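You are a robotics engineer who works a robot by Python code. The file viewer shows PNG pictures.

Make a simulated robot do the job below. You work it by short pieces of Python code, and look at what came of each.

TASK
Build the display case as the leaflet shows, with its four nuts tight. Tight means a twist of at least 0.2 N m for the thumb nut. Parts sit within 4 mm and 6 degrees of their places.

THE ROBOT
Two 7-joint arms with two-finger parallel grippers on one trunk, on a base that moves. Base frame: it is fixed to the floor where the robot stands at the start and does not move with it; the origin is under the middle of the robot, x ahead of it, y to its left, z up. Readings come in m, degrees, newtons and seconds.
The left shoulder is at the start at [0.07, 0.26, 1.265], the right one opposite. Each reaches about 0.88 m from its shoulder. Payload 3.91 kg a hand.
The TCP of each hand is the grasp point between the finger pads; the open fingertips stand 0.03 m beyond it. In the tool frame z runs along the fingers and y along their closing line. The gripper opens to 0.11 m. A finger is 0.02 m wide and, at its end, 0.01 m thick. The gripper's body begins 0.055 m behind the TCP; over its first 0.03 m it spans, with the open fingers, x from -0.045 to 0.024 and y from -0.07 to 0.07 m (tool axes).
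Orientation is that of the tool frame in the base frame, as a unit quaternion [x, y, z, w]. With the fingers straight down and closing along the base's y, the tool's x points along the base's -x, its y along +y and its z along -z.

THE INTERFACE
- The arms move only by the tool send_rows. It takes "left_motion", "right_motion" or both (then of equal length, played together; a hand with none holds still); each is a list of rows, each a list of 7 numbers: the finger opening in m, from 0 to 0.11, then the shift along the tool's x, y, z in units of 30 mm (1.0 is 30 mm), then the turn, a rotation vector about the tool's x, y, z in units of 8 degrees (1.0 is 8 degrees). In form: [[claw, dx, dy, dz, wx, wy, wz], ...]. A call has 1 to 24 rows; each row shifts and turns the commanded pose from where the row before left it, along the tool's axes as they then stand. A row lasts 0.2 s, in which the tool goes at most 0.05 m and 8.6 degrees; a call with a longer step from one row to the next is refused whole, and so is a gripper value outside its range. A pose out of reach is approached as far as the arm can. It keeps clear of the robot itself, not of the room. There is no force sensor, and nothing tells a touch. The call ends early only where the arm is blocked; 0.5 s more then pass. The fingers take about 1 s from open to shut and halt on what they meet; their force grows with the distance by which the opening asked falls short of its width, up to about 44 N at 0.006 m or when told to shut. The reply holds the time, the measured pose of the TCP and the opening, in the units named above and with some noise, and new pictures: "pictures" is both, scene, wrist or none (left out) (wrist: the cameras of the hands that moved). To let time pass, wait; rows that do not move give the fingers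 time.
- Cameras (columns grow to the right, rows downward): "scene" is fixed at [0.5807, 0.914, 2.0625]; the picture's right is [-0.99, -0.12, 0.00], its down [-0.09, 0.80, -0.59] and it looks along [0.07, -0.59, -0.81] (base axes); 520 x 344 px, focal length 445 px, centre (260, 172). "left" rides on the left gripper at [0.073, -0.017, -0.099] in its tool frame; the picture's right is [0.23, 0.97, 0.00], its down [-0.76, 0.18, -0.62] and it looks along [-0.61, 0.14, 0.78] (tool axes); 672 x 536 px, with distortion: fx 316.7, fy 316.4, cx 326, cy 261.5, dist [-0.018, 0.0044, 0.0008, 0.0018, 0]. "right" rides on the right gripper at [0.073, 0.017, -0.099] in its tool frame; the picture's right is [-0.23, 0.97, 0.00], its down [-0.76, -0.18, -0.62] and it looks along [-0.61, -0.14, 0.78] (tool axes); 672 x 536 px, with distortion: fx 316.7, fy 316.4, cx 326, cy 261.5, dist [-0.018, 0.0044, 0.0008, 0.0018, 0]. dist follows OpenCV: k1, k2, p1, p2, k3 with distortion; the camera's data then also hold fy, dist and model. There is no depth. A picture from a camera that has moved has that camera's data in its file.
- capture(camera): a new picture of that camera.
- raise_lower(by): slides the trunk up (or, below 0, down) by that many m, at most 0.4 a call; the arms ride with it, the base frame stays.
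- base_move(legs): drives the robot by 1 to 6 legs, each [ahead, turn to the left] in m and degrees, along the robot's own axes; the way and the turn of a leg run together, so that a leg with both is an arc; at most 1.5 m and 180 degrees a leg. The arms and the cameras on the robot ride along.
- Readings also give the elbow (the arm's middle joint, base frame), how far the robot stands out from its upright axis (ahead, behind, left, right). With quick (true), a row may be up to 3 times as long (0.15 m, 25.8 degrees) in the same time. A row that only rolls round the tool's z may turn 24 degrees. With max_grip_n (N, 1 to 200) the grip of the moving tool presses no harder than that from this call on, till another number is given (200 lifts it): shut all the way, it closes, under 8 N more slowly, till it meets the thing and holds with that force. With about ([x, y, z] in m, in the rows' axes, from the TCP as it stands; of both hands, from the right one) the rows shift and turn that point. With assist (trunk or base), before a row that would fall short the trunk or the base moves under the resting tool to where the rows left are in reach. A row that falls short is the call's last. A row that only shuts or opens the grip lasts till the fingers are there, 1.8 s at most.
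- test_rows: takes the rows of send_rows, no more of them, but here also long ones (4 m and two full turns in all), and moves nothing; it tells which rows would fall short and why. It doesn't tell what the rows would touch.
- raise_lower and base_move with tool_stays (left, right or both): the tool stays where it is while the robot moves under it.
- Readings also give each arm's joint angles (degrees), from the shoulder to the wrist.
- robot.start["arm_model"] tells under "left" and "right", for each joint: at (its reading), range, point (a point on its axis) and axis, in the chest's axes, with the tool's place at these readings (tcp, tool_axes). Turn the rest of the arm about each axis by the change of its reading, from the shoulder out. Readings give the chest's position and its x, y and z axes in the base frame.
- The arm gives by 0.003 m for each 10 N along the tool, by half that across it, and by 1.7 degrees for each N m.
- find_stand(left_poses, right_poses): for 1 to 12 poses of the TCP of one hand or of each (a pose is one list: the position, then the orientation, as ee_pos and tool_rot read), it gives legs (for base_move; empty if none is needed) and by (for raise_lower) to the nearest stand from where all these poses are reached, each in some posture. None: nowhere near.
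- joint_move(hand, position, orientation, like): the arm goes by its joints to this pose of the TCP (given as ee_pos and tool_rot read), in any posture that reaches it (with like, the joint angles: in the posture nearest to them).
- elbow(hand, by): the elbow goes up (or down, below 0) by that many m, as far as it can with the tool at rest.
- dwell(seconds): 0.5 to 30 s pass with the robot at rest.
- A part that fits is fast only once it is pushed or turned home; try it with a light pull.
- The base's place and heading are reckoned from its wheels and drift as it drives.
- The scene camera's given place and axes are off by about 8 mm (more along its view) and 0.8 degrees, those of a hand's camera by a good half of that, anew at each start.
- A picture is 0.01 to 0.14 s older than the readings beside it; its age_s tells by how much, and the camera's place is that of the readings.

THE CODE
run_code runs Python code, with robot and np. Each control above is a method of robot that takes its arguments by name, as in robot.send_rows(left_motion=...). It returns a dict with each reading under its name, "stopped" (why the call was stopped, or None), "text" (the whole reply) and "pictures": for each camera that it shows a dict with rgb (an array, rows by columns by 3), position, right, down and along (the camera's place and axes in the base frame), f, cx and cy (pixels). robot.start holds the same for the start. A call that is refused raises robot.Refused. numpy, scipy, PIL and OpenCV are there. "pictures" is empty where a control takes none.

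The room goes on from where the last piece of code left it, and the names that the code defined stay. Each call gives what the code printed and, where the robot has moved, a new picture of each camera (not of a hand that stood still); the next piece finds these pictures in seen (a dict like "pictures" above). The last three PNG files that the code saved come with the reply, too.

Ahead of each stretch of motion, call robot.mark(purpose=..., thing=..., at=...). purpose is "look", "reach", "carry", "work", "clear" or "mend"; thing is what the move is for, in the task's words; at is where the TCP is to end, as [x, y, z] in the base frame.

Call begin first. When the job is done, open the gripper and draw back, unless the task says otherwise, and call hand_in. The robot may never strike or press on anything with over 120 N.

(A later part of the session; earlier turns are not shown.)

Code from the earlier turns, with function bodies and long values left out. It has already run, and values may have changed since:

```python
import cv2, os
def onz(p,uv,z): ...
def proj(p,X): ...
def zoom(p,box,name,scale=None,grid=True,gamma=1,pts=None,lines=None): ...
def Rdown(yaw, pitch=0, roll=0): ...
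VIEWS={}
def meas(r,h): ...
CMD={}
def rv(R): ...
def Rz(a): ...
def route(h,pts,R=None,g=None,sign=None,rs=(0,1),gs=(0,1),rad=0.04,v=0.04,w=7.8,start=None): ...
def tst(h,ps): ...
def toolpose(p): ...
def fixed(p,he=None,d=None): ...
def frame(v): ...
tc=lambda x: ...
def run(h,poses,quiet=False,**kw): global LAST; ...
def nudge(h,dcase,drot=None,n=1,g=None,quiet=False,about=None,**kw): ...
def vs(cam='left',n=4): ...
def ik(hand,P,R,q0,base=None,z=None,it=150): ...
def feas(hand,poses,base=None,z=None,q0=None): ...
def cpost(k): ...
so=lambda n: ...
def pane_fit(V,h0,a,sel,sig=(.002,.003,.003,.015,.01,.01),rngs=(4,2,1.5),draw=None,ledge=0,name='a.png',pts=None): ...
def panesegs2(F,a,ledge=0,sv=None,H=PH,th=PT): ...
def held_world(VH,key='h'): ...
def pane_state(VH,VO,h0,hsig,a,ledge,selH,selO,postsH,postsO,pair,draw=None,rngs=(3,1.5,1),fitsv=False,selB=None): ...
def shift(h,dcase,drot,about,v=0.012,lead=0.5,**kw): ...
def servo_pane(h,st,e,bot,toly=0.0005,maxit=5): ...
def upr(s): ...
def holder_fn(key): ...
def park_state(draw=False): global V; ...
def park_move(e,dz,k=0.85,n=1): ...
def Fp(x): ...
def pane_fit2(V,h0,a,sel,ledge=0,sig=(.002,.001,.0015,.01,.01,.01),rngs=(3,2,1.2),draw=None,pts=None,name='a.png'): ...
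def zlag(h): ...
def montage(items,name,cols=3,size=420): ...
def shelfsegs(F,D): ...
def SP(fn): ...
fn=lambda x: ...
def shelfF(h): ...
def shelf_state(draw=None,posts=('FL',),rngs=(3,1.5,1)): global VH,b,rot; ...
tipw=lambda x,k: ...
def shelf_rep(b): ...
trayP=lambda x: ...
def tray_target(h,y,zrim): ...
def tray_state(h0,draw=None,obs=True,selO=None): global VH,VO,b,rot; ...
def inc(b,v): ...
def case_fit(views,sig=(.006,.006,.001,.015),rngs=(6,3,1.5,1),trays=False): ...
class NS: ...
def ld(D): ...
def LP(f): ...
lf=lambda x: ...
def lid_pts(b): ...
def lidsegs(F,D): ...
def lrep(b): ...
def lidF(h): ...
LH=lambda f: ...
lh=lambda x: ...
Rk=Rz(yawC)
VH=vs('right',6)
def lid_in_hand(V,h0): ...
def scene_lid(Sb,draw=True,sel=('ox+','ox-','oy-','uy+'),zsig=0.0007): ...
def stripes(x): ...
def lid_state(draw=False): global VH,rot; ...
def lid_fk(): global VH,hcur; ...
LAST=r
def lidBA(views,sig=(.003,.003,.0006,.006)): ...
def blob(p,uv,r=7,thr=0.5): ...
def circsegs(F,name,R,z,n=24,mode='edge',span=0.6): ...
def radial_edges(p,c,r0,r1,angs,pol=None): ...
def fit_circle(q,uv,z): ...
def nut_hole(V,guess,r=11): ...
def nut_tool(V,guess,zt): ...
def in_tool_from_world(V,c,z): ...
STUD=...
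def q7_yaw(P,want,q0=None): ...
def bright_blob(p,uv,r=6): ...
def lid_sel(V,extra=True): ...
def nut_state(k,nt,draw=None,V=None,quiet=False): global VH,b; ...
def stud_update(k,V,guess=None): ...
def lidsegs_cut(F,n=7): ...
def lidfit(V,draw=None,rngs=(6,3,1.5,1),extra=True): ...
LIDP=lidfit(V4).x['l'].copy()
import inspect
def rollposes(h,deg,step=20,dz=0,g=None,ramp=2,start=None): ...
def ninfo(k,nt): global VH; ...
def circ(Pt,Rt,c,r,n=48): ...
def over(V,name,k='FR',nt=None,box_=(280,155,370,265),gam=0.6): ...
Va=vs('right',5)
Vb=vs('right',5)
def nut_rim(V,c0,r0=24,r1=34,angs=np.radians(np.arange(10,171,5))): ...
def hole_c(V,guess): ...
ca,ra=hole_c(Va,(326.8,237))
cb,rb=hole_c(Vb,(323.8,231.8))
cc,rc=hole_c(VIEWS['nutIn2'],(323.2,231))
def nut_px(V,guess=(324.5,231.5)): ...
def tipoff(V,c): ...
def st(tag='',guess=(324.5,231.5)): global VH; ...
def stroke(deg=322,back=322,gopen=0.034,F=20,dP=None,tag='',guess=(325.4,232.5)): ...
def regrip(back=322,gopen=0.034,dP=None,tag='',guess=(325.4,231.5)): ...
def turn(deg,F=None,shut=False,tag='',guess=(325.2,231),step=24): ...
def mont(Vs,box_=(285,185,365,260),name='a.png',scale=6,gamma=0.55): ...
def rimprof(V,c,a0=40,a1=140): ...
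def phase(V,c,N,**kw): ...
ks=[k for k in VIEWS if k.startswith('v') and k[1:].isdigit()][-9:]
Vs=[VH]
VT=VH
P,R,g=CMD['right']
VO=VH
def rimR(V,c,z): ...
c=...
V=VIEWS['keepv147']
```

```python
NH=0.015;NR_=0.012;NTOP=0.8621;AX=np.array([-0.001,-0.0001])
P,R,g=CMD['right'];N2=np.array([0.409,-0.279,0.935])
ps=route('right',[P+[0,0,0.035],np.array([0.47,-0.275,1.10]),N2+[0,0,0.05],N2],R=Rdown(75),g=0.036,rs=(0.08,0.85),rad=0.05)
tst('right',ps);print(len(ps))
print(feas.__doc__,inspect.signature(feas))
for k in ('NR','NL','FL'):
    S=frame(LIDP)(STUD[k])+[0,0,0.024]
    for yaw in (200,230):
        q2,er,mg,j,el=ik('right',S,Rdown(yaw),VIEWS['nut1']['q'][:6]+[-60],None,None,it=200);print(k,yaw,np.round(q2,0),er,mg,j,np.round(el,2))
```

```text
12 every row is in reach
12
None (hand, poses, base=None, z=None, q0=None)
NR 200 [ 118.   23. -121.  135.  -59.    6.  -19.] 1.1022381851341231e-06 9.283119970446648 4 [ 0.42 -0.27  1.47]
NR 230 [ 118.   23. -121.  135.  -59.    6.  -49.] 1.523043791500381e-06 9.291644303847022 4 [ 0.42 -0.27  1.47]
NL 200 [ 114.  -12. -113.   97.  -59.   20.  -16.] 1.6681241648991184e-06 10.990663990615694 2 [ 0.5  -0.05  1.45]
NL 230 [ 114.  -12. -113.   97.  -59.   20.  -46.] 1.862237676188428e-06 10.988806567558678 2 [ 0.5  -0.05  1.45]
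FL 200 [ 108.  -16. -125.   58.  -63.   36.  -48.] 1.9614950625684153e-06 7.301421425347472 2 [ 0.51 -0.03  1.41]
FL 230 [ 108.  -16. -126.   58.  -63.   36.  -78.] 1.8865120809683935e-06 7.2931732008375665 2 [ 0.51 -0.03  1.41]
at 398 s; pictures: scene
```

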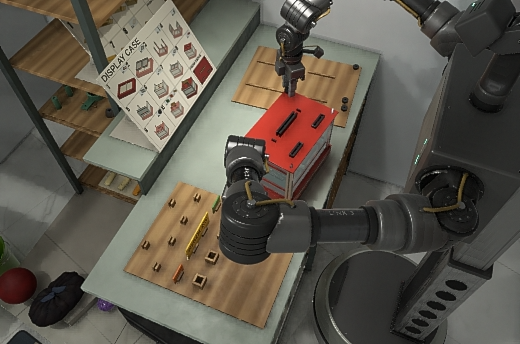

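```python
robot.mark(purpose='reach',thing='second thumb nut',at=[0.409,-0.279,0.881])
run('right',ps)
def find_nut(X,name='a.png'):
    V=vs('right',5);q=fixed(V);g0=proj(q,[X[0],X[1],NTOP])[0]
    g=cv2.GaussianBlur(V['rgb'].astype(np.float32).mean(2),(0,0),2.5);x0,y0=int(g0[0])-14,int(g0[1])-14;sub=g[y0:y0+29,x0:x0+29];i=np.unravel_index(sub.argmin(),sub.shape)
    c,ax=nut_hole(V,(x0+i[1],y0+i[0]),r=8);t,Xw=in_tool_from_world(V,c,NTOP);R_=rimR(V,c,NTOP)
    print('hole',c.round(1),np.round(ax,1),'tool',(t*1000).round(2),'world',Xw.round(4),'R',round(R_*1000,2),'TCP',toolpose(V)[0].round(4))
    zoom(V,(c[0]-55,c[1]-55,c[0]+55,c[1]+55),name,scale=8,gamma=0.7,pts=[c],lines=[proj(q,circ(Xw,np.eye(3),[0,0,0],NR_))])
    return V,c,t,Xw
V,c,t,Xw=find_nut(N2)
```

```text
right t 400.7 pos [0.4072, -0.2792, 0.933] err mm [-1.8 -0.2 -2. ] deg [ 0.09  0.07 -0.21] grip 0.0362 q [92.4, 61.1, -121.9, 119.6, -63.1, -13.0, 54.7] chest z 1.3167 
    cam-cmd [-2.7 -1.3 -0.7] [ 0.06  0.29 -0.3 ]
hole [326.  183.4] [10.5 11.4] tool [-3.21 -0.34 71.54] world [ 0.4075 -0.2767  0.8621] R 12.22 TCP [ 0.4067 -0.2797  0.9336]
at 401 s; pictures: scene, right, a.png
```

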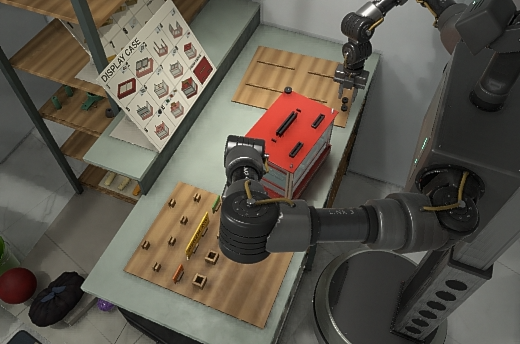

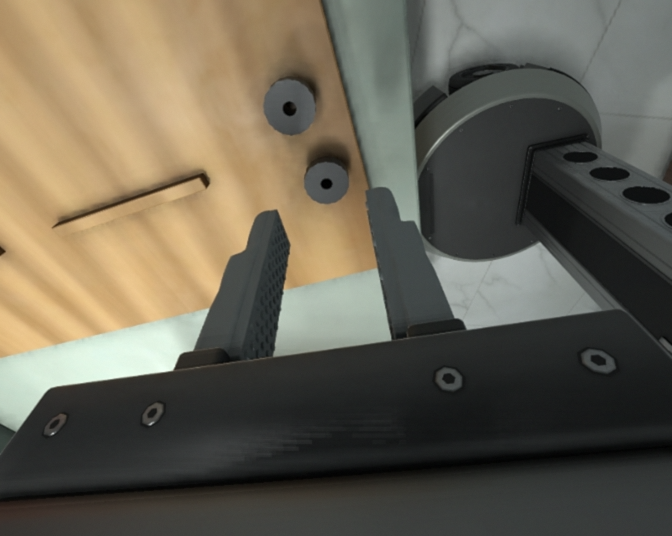

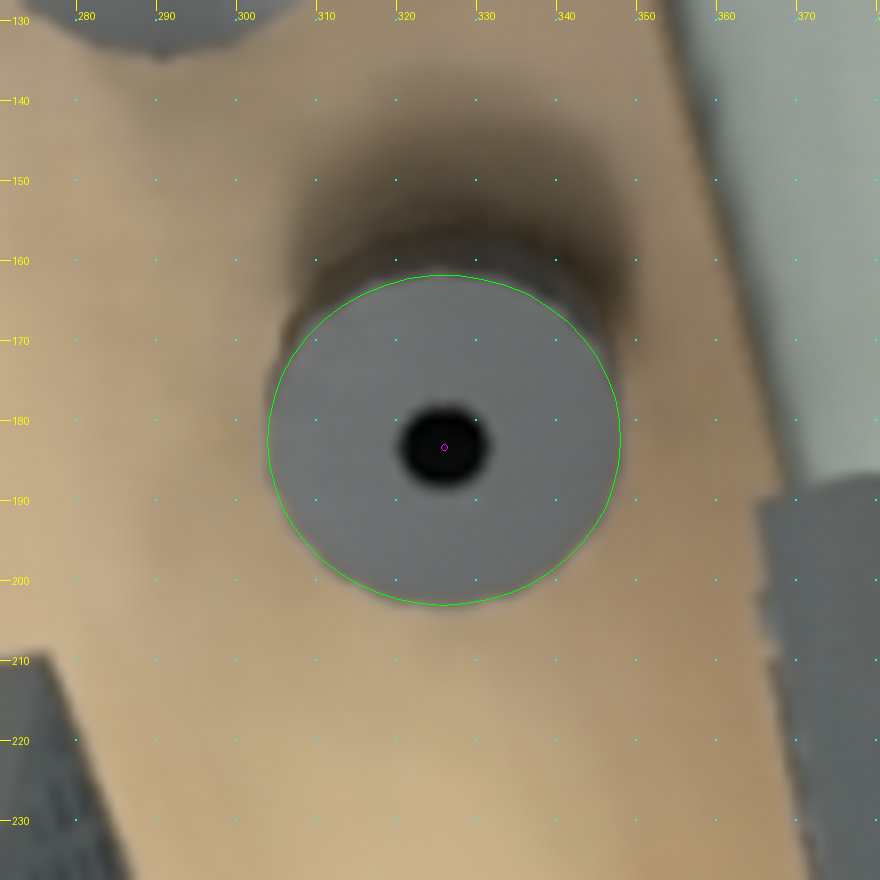

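```python
def to_nut(V,t,ztcp=0.8805):
    P,R,g=CMD['right'];Pt,Rt=toolpose(V);d=Rt@np.r_[t[:2]-AX,0];d[2]=ztcp-Pt[2]
    shift('right',Rk.T@d,[0,0,0],[0,0,0],v=0.02,quiet=True)
to_nut(V,t);V,c,t,Xw=find_nut(Xw)
```

```text
hole [325.2 232.8] [12.9 15.6] tool [-0.53  0.07 18.72] world [ 0.4088 -0.2769  0.8621] R 12.18 TCP [ 0.4088 -0.2775  0.8808]
at 402 s; pictures: scene, right, a.png
```

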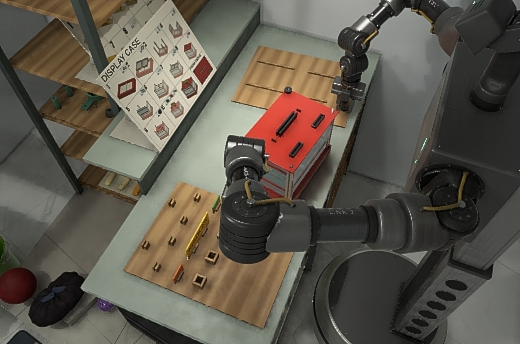

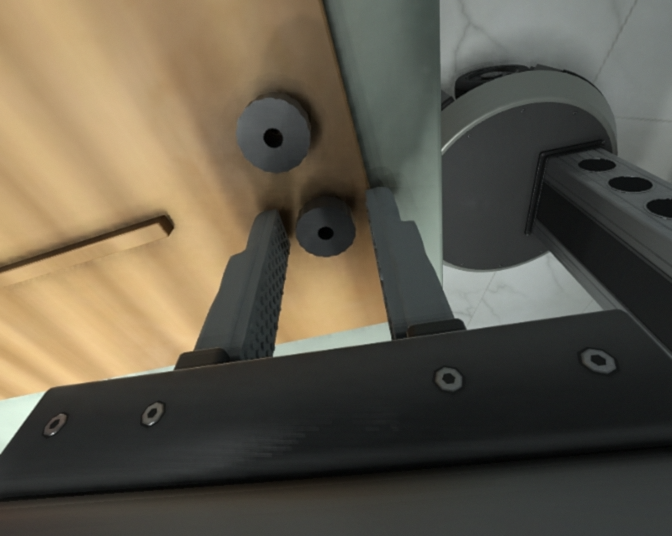

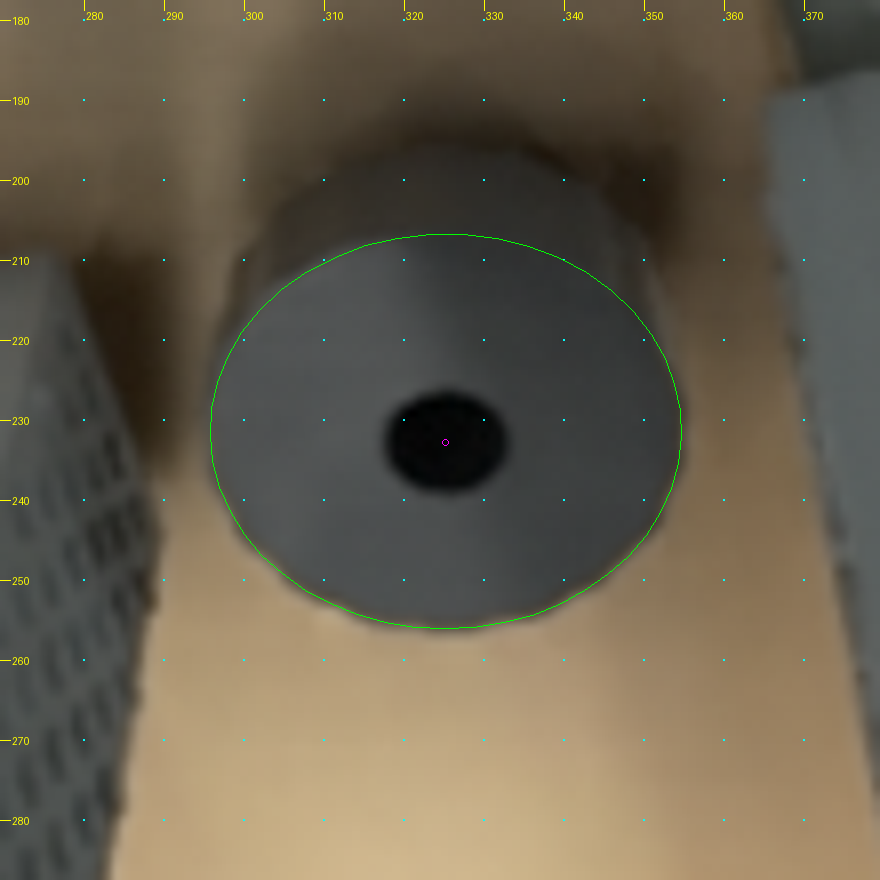

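```python
def sizes(V,guess,depth):
    """hole and rim radius for an assumed depth of the nut's top in the tool"""
    c,ax=nut_hole(V,guess);Pt,Rt=toolpose(V);z=Pt[2]-depth;t,X=in_tool_from_world(V,c,z)
    return c.round(2),np.round(ax,2),round(rimR(V,c,z)*1000,3),(t*1000).round(2)
print('first nut, held ',sizes(VIEWS['nut4'],(323,231),0.0164),sizes(VIEWS['keepv148'],(323,231),0.0164),sizes(VIEWS['keepv149'],(323,231),0.0164))
print('first nut, board',sizes(VIEWS['nut2'],(323,231),toolpose(VIEWS['nut2'])[0][2]-NTOP))
print('second, board   ',sizes(V,c,0.0187))
P,R,g=CMD['right'];run('right',[(P,R,0.0)],max_grip_n=200,quiet=True)
V,c,t,Xw=find_nut(Xw);print(sizes(V,c,t[2]),LAST['right_grip_width'])
```

```text
first nut, held  (array([323.17, 231.02]), array([13.45, 16.34]), np.float64(12.14), array([ 1.97, -0.17, 16.41])) (array([323.05, 230.94]), array([13.63, 16.63]), np.float64(12.18), array([ 2.03, -0.21, 16.4 ])) (array([323.08, 230.77]), array([13.71, 16.51]), np.float64(12.3), array([ 2.11, -0.18, 16.4 ]))
first nut, board (array([322.43, 226.76]), array([13.88, 16.2 ]), np.float64(12.24), array([ 3.61, -0.09, 17.01]))
second, board    (array([325.22, 232.84]), array([12.94, 15.63]), np.float64(12.18), array([-0.52,  0.07, 18.7 ]))
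hole [325.1 234.7] [12.8 15.7] tool [-1.13 -0.12 18.32] world [ 0.4092 -0.2768  0.8621] R 12.18 TCP [ 0.4089 -0.2779  0.8804]
(array([325.11, 234.64]), array([12.82, 15.67]), np.float64(12.18), array([-1.13, -0.11, 18.32])) 0.022
at 403 s; pictures: scene, right, a.png
```

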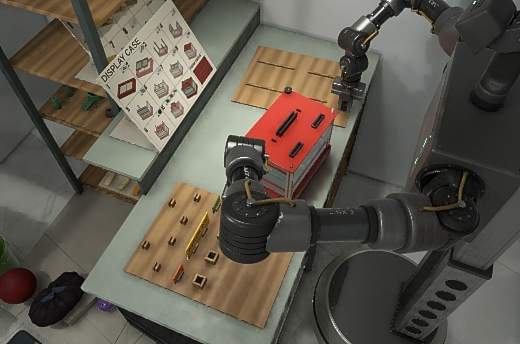

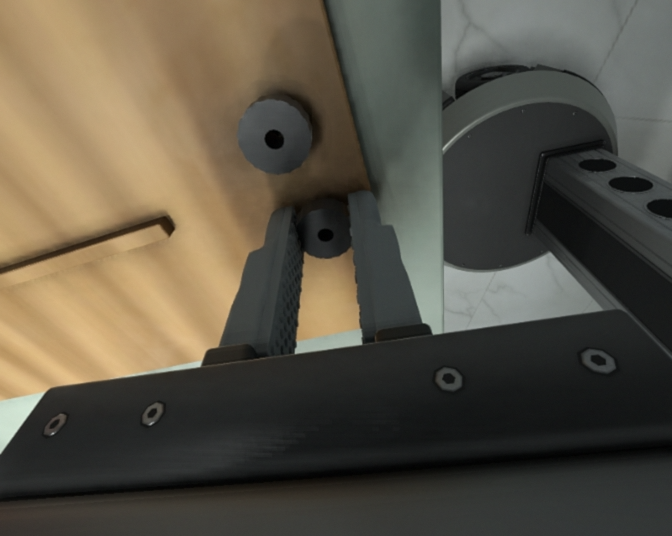

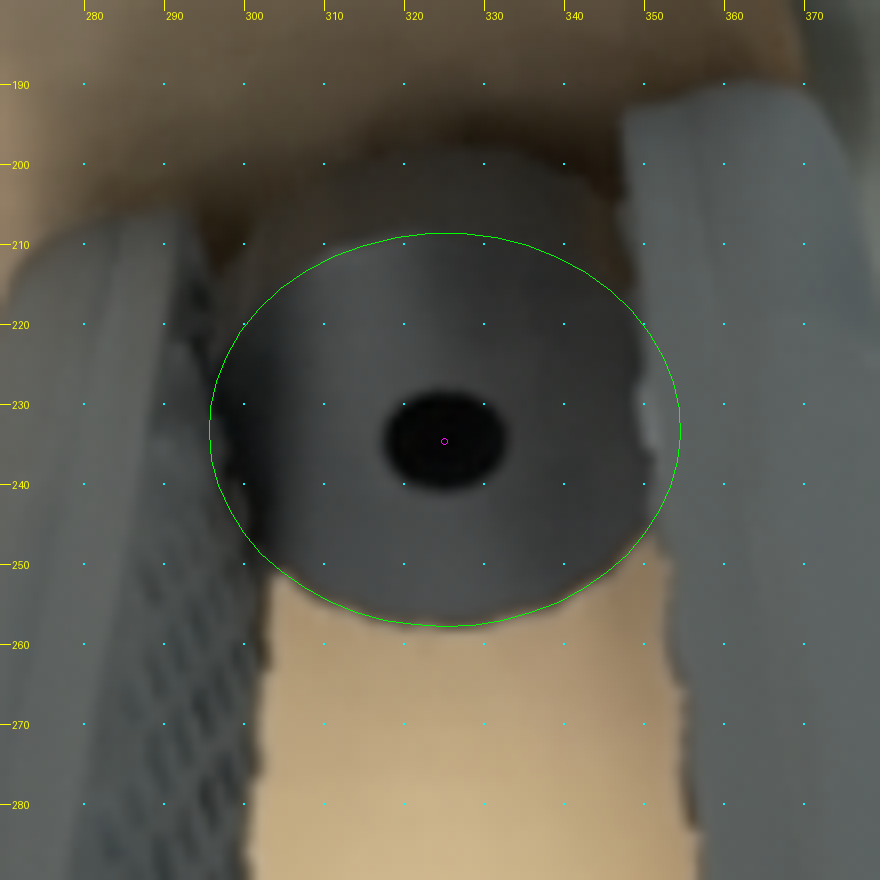

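```python
nT=t.copy();P,R,g=CMD['right'];S=frame(LIDP)(STUD['NR']);T=S+[0.0015,0.0005,0.033+0.024]
ps=route('right',[P+[0.005,0.01,0.255],T+[0,-0.03,0.014],T],R=Rdown(240),rs=(0.04,0.97),rad=0.07,sign=-1)
tst('right',ps);print(len(ps),T)
robot.mark(purpose='carry',thing='second thumb nut to the near right stud',at=list(map(float,T-[0,0,0.035])))
run('right',ps)
V=vs('right',5);print(sizes(V,(325,234.6),nT[2]));b=lidfit(V);print(((b.x['l']-LIDP)*1000).round(1));b.draw(V,(100,0,560,300),'a.png')
g0=proj(b.posed(V),frame(b.x['l'])(STUD['NR']))[0];zoom(V,(290,150,360,220),'b.png',scale=12,gamma=0.7,pts=[g0])
```

```text
24 every row is in reach
24 [ 0.4721 -0.0675  1.1211]
right t 408.2 pos [0.47, -0.0681, 1.121] err mm [-2.1 -0.6 -0.1] deg [0.14 0.21 0.  ] grip 0.022 q [118.4, 26.5, -112.6, 135.2, -65.7, 11.8, -59.5] chest z 1.3177 
    cam-cmd [-1.7  0.6 -2.2] [ 0.18  0.19 -0.03]
(array([325.01, 234.53]), array([13.05, 15.76]), np.float64(12.16), array([-1.06, -0.14, 18.32]))
[ 1.   1.   0.4 -4.8]
at 408 s; pictures: scene, right, a.png, b.png
```

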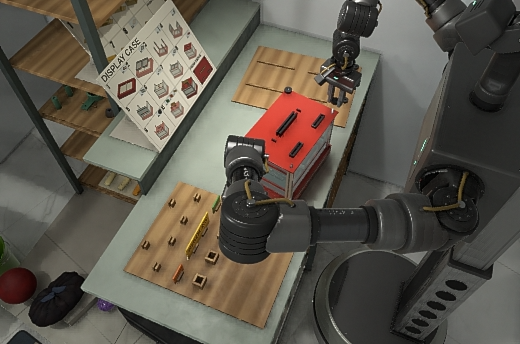

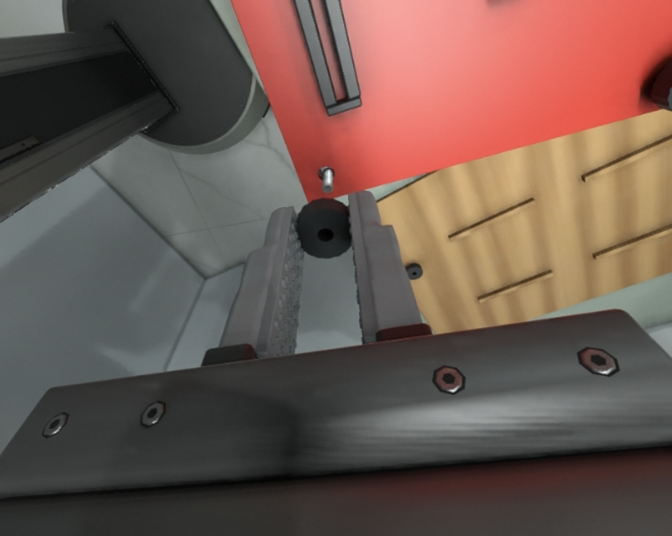

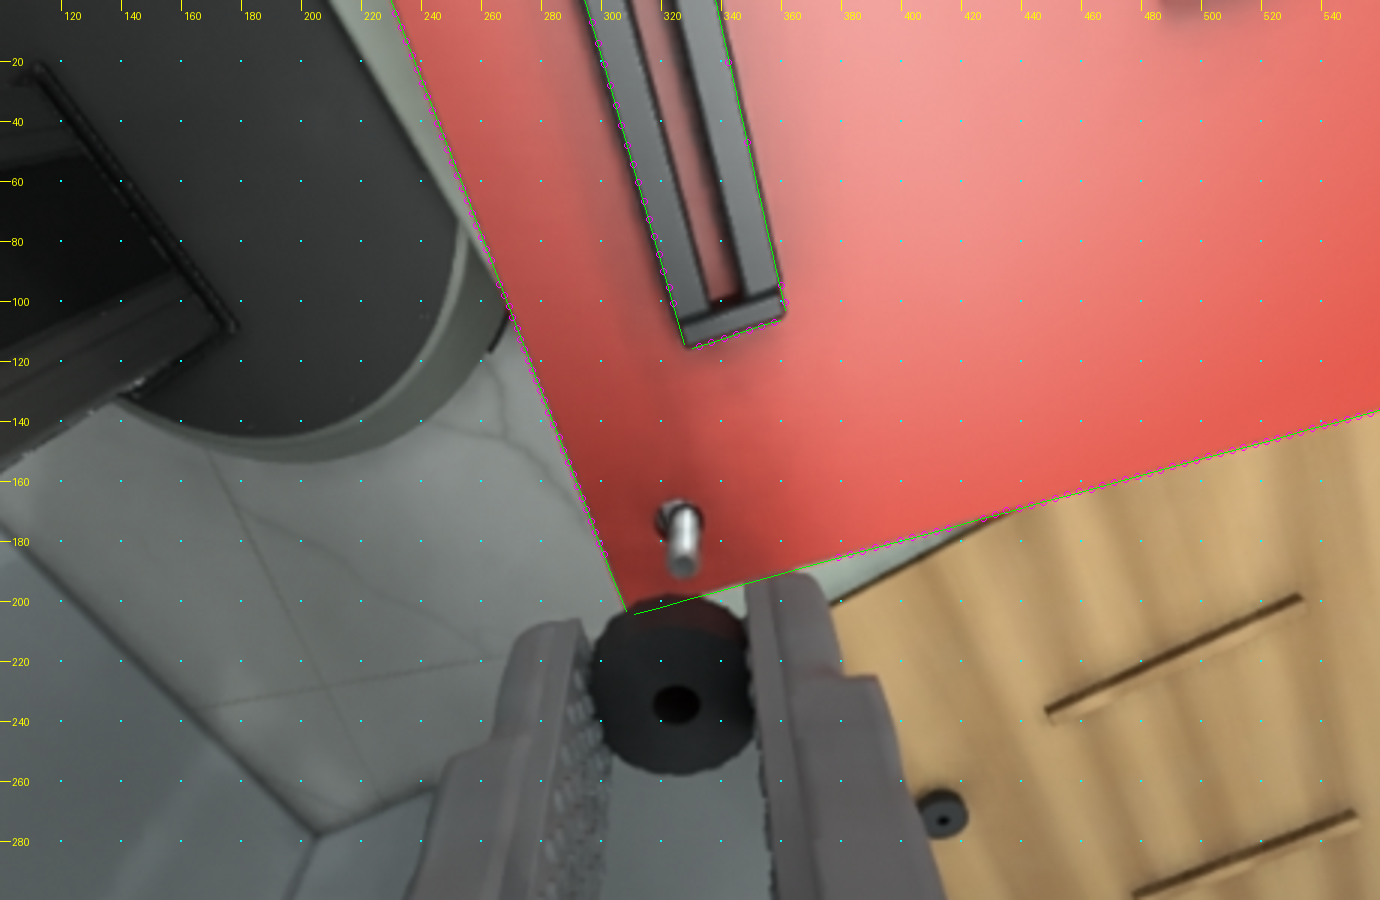

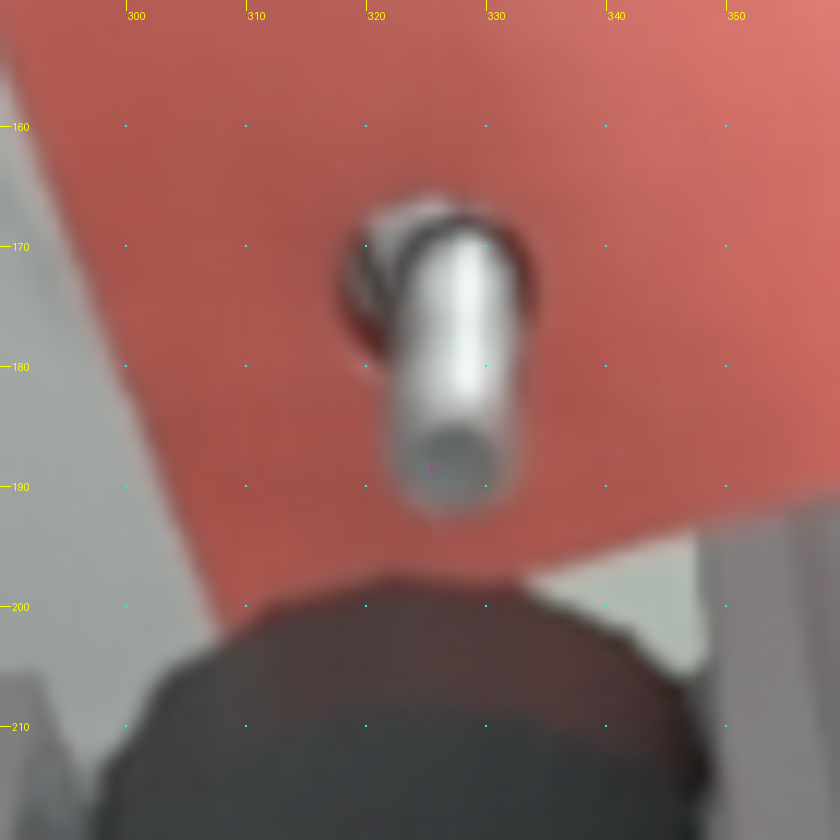

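```python
def set_stud(k,V,c):
    global LIDP
    b=lidfit(V);q=b.posed(V);X=onz(q,c,b.x['l'][2]+0.015);s=Rz(-np.degrees(b.x['l'][3]))@(X-b.x['l'][:3]);print('stud',k,(s*1000).round(2),'was',(STUD[k]*1000).round(2));STUD[k]=s
    LIDP=np.r_[b.x['l'][:2],LIDP[2],b.x['l'][3]]
nT=np.array([-0.0011,-0.00013,0.0183])
set_stud('NR',V,(327.3,188.6));e,tl=nut_state('NR',nT,V=V)
shift('right',[-e[0],-e[1],0.0015-e[2]],[0,0,0],[0,0,0],quiet=True)
e,tl=nut_state('NR',nT);zoom(VH,(280,160,370,250),'b.png',scale=10,gamma=0.6)
```

```text
stud NR [ -79.62 -125.86   15.  ] was [ -80.4 -125.6   15. ]
nut bottom - tip [-1.55 -2.18 22.18] tilt [0.05 0.24] dl [ 0.1 -0.1  0.4 -0.9] lag 1.1 [(144, 0.19)]
nut bottom - tip [0.87 0.56 2.02] tilt [0.03 0.25] dl [-1.1 -0.6  0.3  0.4] lag 0.7 [(139, 0.15)]
at 409 s; pictures: scene, right, b.png
```

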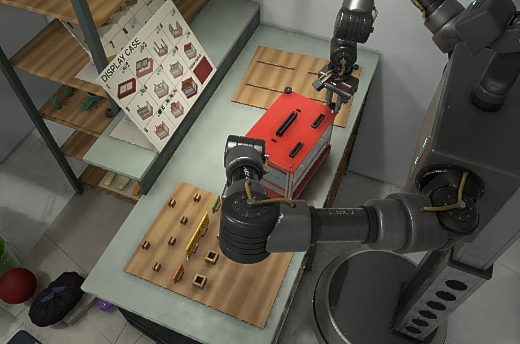

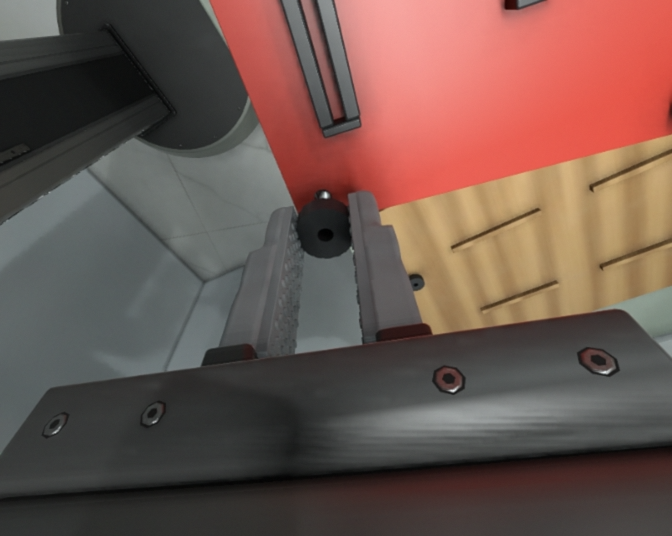

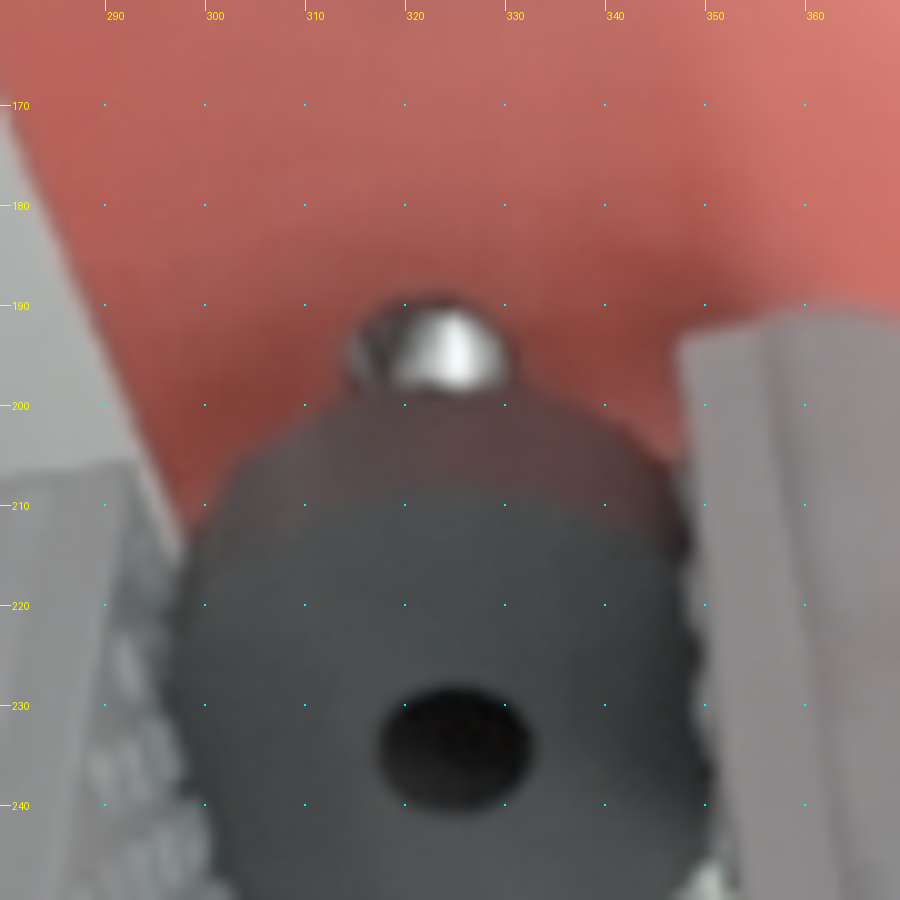

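```python
nudge('right',[-0.8*e[0],-0.8*e[1],-0.0012],quiet=True);e,tl=nut_state('NR',nT)
if np.hypot(*e[:2])<0.0007:
    nudge('right',[-0.5*e[0],-0.5*e[1],-0.0035],n=2,quiet=True);e,tl=nut_state('NR',nT)
zoom(VH,(280,160,370,250),'b.png',scale=10,gamma=0.6)
```

```text
nut bottom - tip [0.19 0.37 1.01] tilt [-0.02  0.24] dl [-1.8  1.2  0.2 -1.3] lag 0.6 [(139, 0.15)]
nut bottom - tip [-0.19 -0.62 -1.85] tilt [0.06 0.3 ] dl [-0.3 -0.4 -0.   0.9] lag 0.2 [(143, 0.16)]
at 411 s; pictures: scene, right, b.png
```

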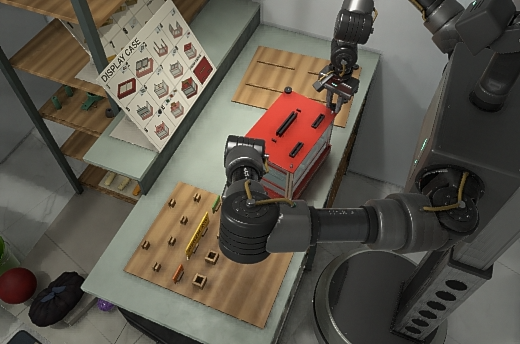

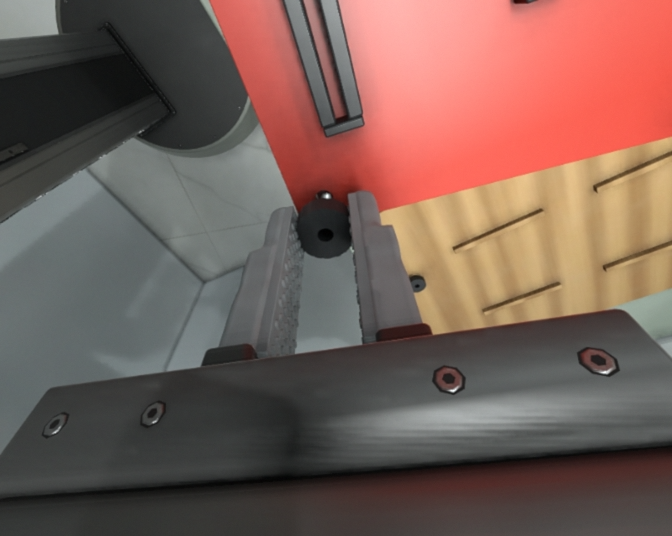

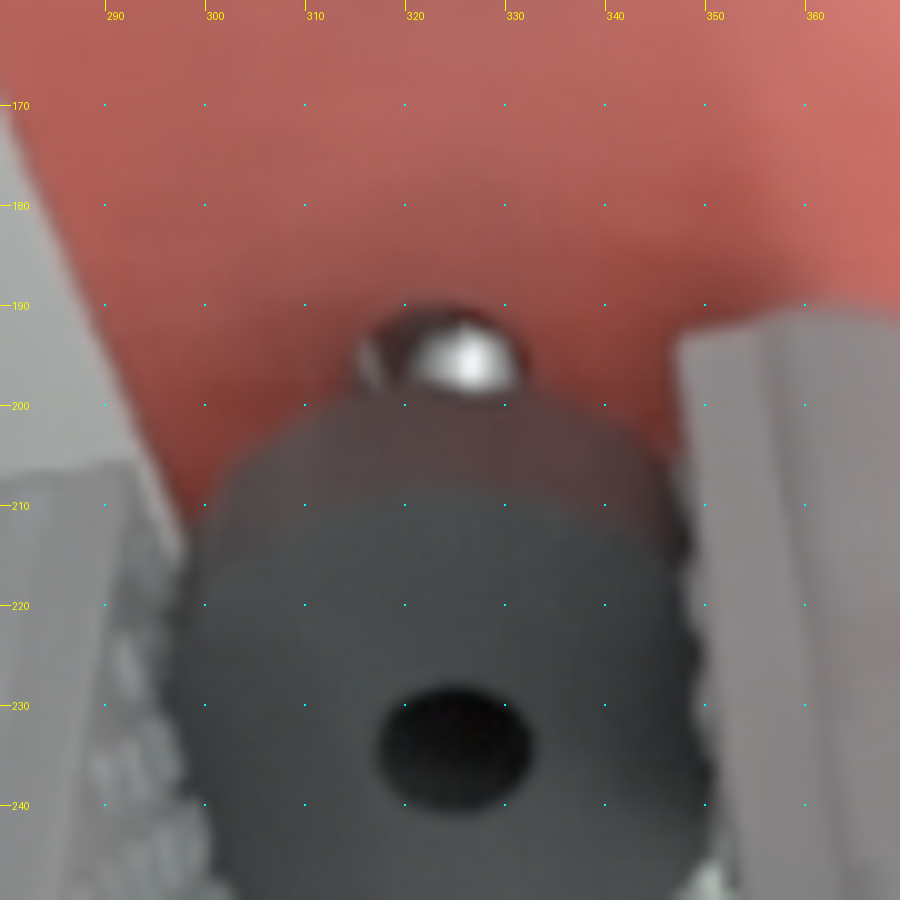

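```python
nudge('right',[0,0.0003,-0.003],n=1,quiet=True);e,tl=nut_state('NR',nT)
if e[2]<-0.0035:
    nudge('right',[0,0,-0.011-e[2]-0.0015],n=3,quiet=True);e,tl=nut_state('NR',nT);st('down',(325,234.6))
zoom(VH,(280,170,370,260),'b.png',scale=10,gamma=0.6)
```

```text
nut bottom - tip [ 0.22 -0.58 -5.06] tilt [0.07 0.24] dl [-0.3 -0.3 -0.  -1.4] lag 0.4 [(142, 0.15)]
nut bottom - tip [  0.49   0.19 -10.75] tilt [0.05 0.2 ] dl [-0.6 -0.7  0.1 -1.1] lag -1.4 [(145, 0.16)]
down TCP [ 0.4723 -0.0668  1.0867] zlag -1.4 roll lag -0.08 0.0 hole [325.  234.8] 3.19 tip -1.3 q7 -60.1 grip 0.022
at 412 s; pictures: scene, right, b.png
```

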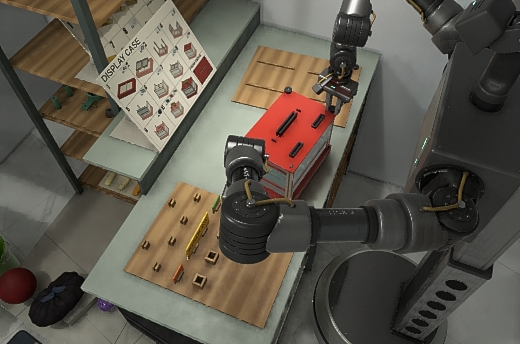

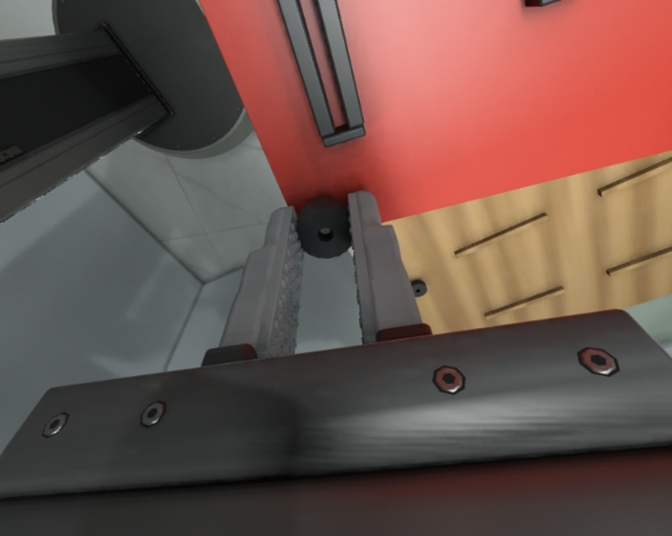

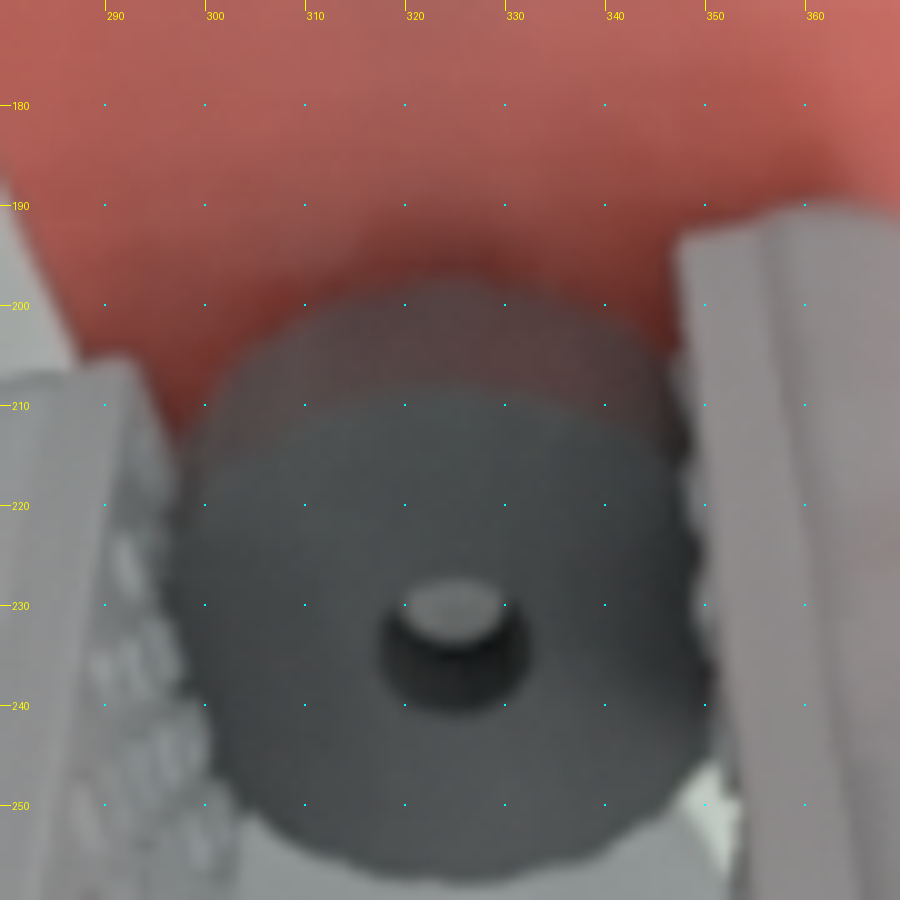

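```python
robot.mark(purpose='work',thing='screw the second thumb nut down',at=list(map(float,CMD['right'][0])))
def q7(): return LAST['right_joint angles'][6]
TOT=0
dg=165-q7();turn(dg,F=24,tag='s1',guess=(325,234.6));TOT+=dg
P=CMD['right'][0];dz=1.0885-P[2]
c=regrip(back=q7()+163,gopen=0.032,dP=[0,0,dz],tag='s2',guess=(325,232.5));print(dz)
zoom(VH,(250,130,400,280),'a.png',scale=7,gamma=0.6)
```

```text
s1 TCP [ 0.4719 -0.0678  1.0862] zlag -1.0 roll lag -0.47 -0.31 hole [325.1 234.5] 3.19 tip 0.1 q7 165.1 grip 0.0222
s2 open TCP [ 0.4715 -0.0675  1.0877] zlag 0.8 roll lag 0.19 0.09 hole [326. 231.] 3.18 tip -0.0 q7 -163.4 grip 0.0322
0.003238256174940224
at 419 s; pictures: scene, right, a.png
```

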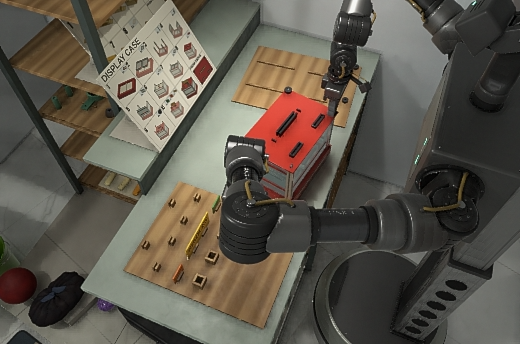

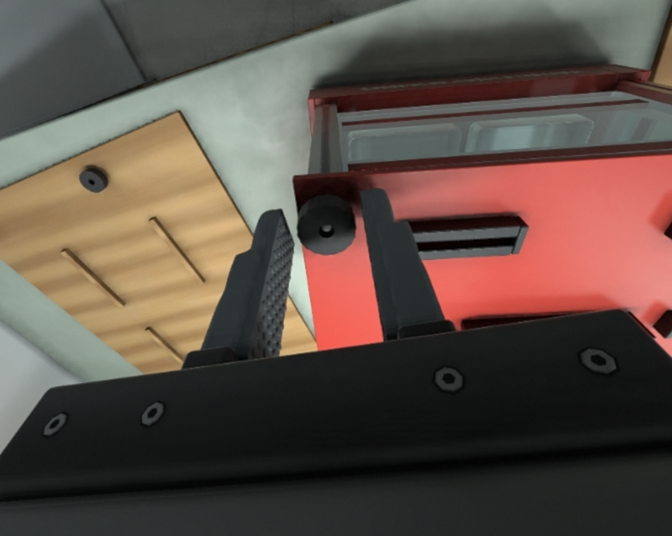

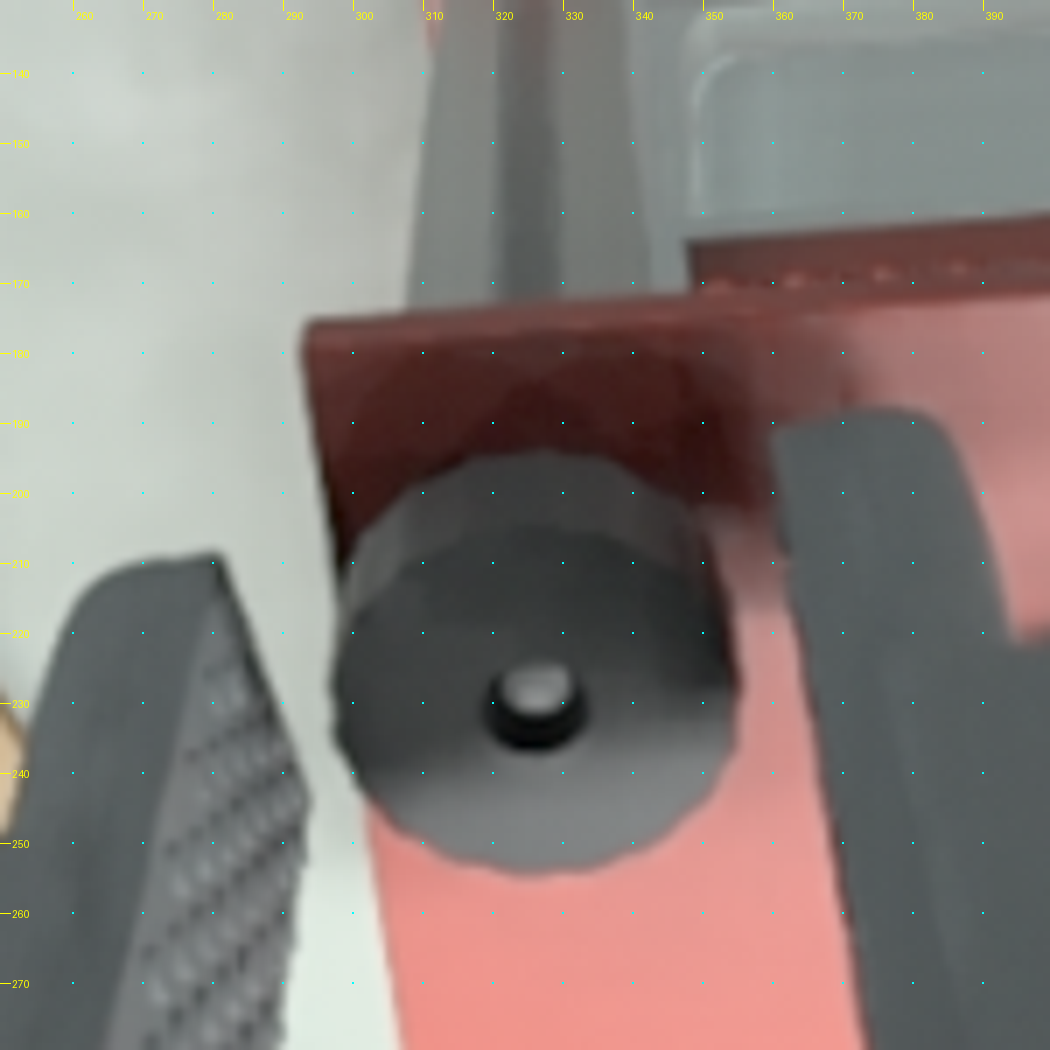

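```python
def tipnow(guess):
    c,_=hole_c(VH,guess);return c,tipoff(VH,c)
for i in (2,3,4):
    lag=turn(326,F=24,shut=True,tag='s%d'%i,guess=c);TOT+=326;c,tp=tipnow(c)
    if lag>0.4: break
    c=regrip(back=q7()+162,gopen=0.032,tag='s%d'%(i+1),guess=c)
    if tp>2.6: break
print(TOT);zoom(VH,(270,170,380,270),'a.png',scale=8,gamma=0.6)
```

```text
s2 TCP [ 0.4718 -0.0667  1.0864] zlag 2.1 roll lag -0.27 -0.32 hole [324.9 232.7] 3.14 tip 1.1 q7 163.2 grip 0.0234
s3 open TCP [ 0.4714 -0.0661  1.0886] zlag -0.1 roll lag 0.15 0.08 hole [325.  239.6] 2.74 tip -0.8 q7 -162.2 grip 0.0318
s3 TCP [ 0.4717 -0.0681  1.0881] zlag 0.4 roll lag -0.23 -0.33 hole [324.8 248.6] 2.89 tip 1.5 q7 163.5 grip 0.0241
s4 open TCP [ 0.4724 -0.0677  1.0881] zlag 0.4 roll lag -0.18 -0.12 hole [323.8 253.6] 2.63 tip -4.3 q7 -161.9 grip 0.0322
s4 TCP [ 0.4721 -0.0675  1.0872] zlag 1.3 roll lag -0.21 -0.07 hole [324.4 259.8] 2.71 tip 1.6 q7 164.0 grip 0.0233
s5 open TCP [ 0.4709 -0.0675  1.0893] zlag -0.8 roll lag -0.09 -0.12 hole [323.5 266.4] 3.73 tip -0.1 q7 -161.5 grip 0.0313
1203.1
at 444 s; pictures: scene, a.png
```

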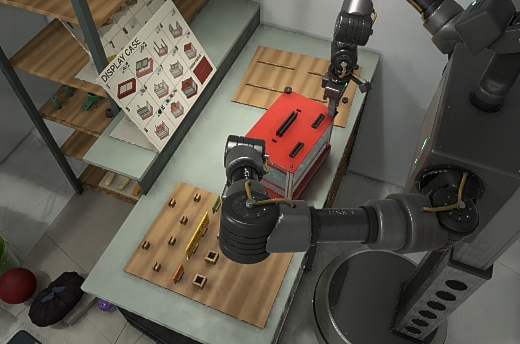

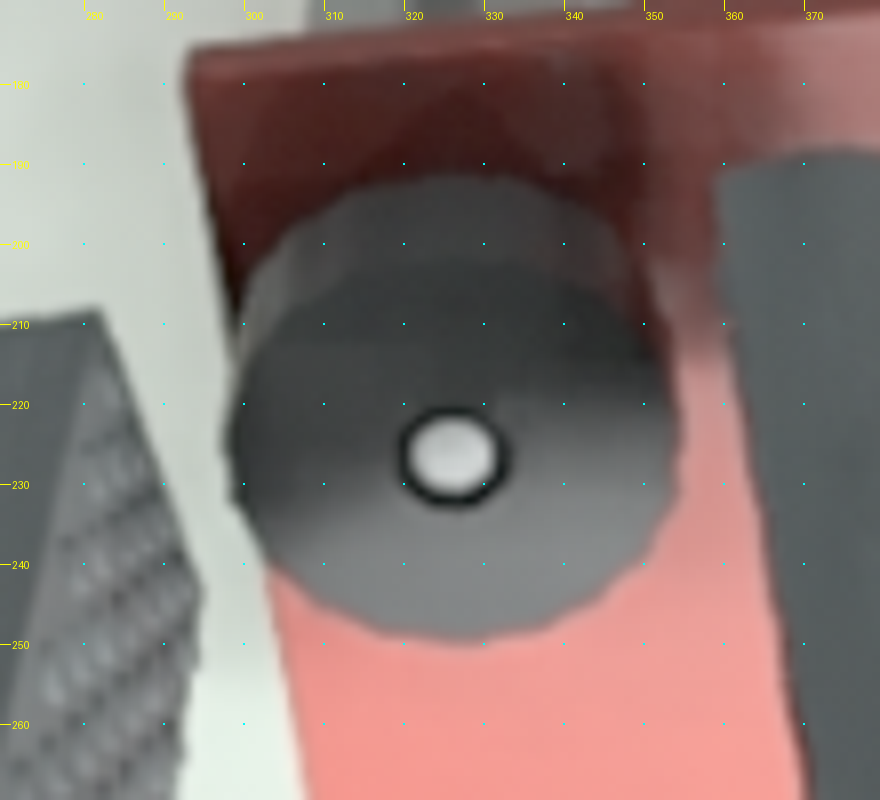

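```python
def hole_find(V):
    """dark ring of radius ~6.5 px near the hand's axis"""
    from scipy.ndimage import map_coordinates
    g=np.log(V['rgb'].astype(float).mean(2)+5);best=None;a=np.radians(np.arange(-20,201,20))
    for u in np.arange(319,332,0.5):
        for v in np.arange(220,241,0.5):
            i=map_coordinates(g,[v+5.3*np.sin(a),u+6.4*np.cos(a)],order=1);o=map_coordinates(g,[v+7.6*np.sin(a),u+9.1*np.cos(a)],order=1);s=np.sum(np.clip(o-i,-1,1))
            if best is None or s>best[0]: best=(s,u,v)
    return hole_c(V,best[1:])
def st(tag='',guess=None):
    global VH
    VH=vs('right',5);Pt,Rt=toolpose(VH);c,r=hole_find(VH);d=np.degrees(rv(CMD['right'][1].T@Rt));m=np.degrees(rv(CMD['right'][1].T@meas(LAST,'right')[1]))
    print(tag,'TCP',Pt.round(4),'zlag',round(zlag('right')*1000,1),'roll lag',round(-d[2],2),round(-m[2],2),'hole',c.round(1),round(r*1000,2),'tip',round(tipoff(VH,c),1),'q7',LAST['right_joint angles'][6],'grip',LAST['right_grip_width'])
    return c
st('now')
lag=turn(120,F=26,shut=True,tag='s5');TOT+=120
while lag<0.4 and q7()<125:
    lag=turn(36,tag='s5+');TOT+=36
print(TOT,lag);zoom(VH,(270,170,380,270),'a.png',scale=8,gamma=0.6)
```

```text
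now TCP [ 0.4709 -0.0675  1.0893] zlag -0.8 roll lag -0.09 -0.12 hole [326.2 227.2] 2.98 tip 3.4 q7 -161.5 grip 0.0313
s5 TCP [ 0.4728 -0.0678  1.0896] zlag -1.1 roll lag -0.34 -0.23 hole [325.2 226.1] 3.19 tip 3.9 q7 -41.8 grip 0.0224
s5+ TCP [ 0.473  -0.0671  1.089 ] zlag -0.5 roll lag 0.18 0.14 hole [325.2 226.5] 3.09 tip 3.7 q7 -6.4 grip 0.0224
s5+ TCP [ 0.4736 -0.0671  1.089 ] zlag -0.5 roll lag -0.02 0.03 hole [325.3 226.6] 3.11 tip 3.9 q7 29.8 grip 0.0224
s5+ TCP [ 0.4736 -0.0674  1.0886] zlag -0.1 roll lag 0.04 0.13 hole [325.1 226.6] 3.11 tip 4.0 q7 66.1 grip 0.0224
s5+ TCP [ 0.4722 -0.0672  1.0883] zlag 0.2 roll lag 0.4 0.44 hole [325.  226.3] 3.09 tip 4.0 q7 102.0 grip 0.0224
1467.1 0.423837361324073
at 451 s; pictures: scene, right, a.png
```

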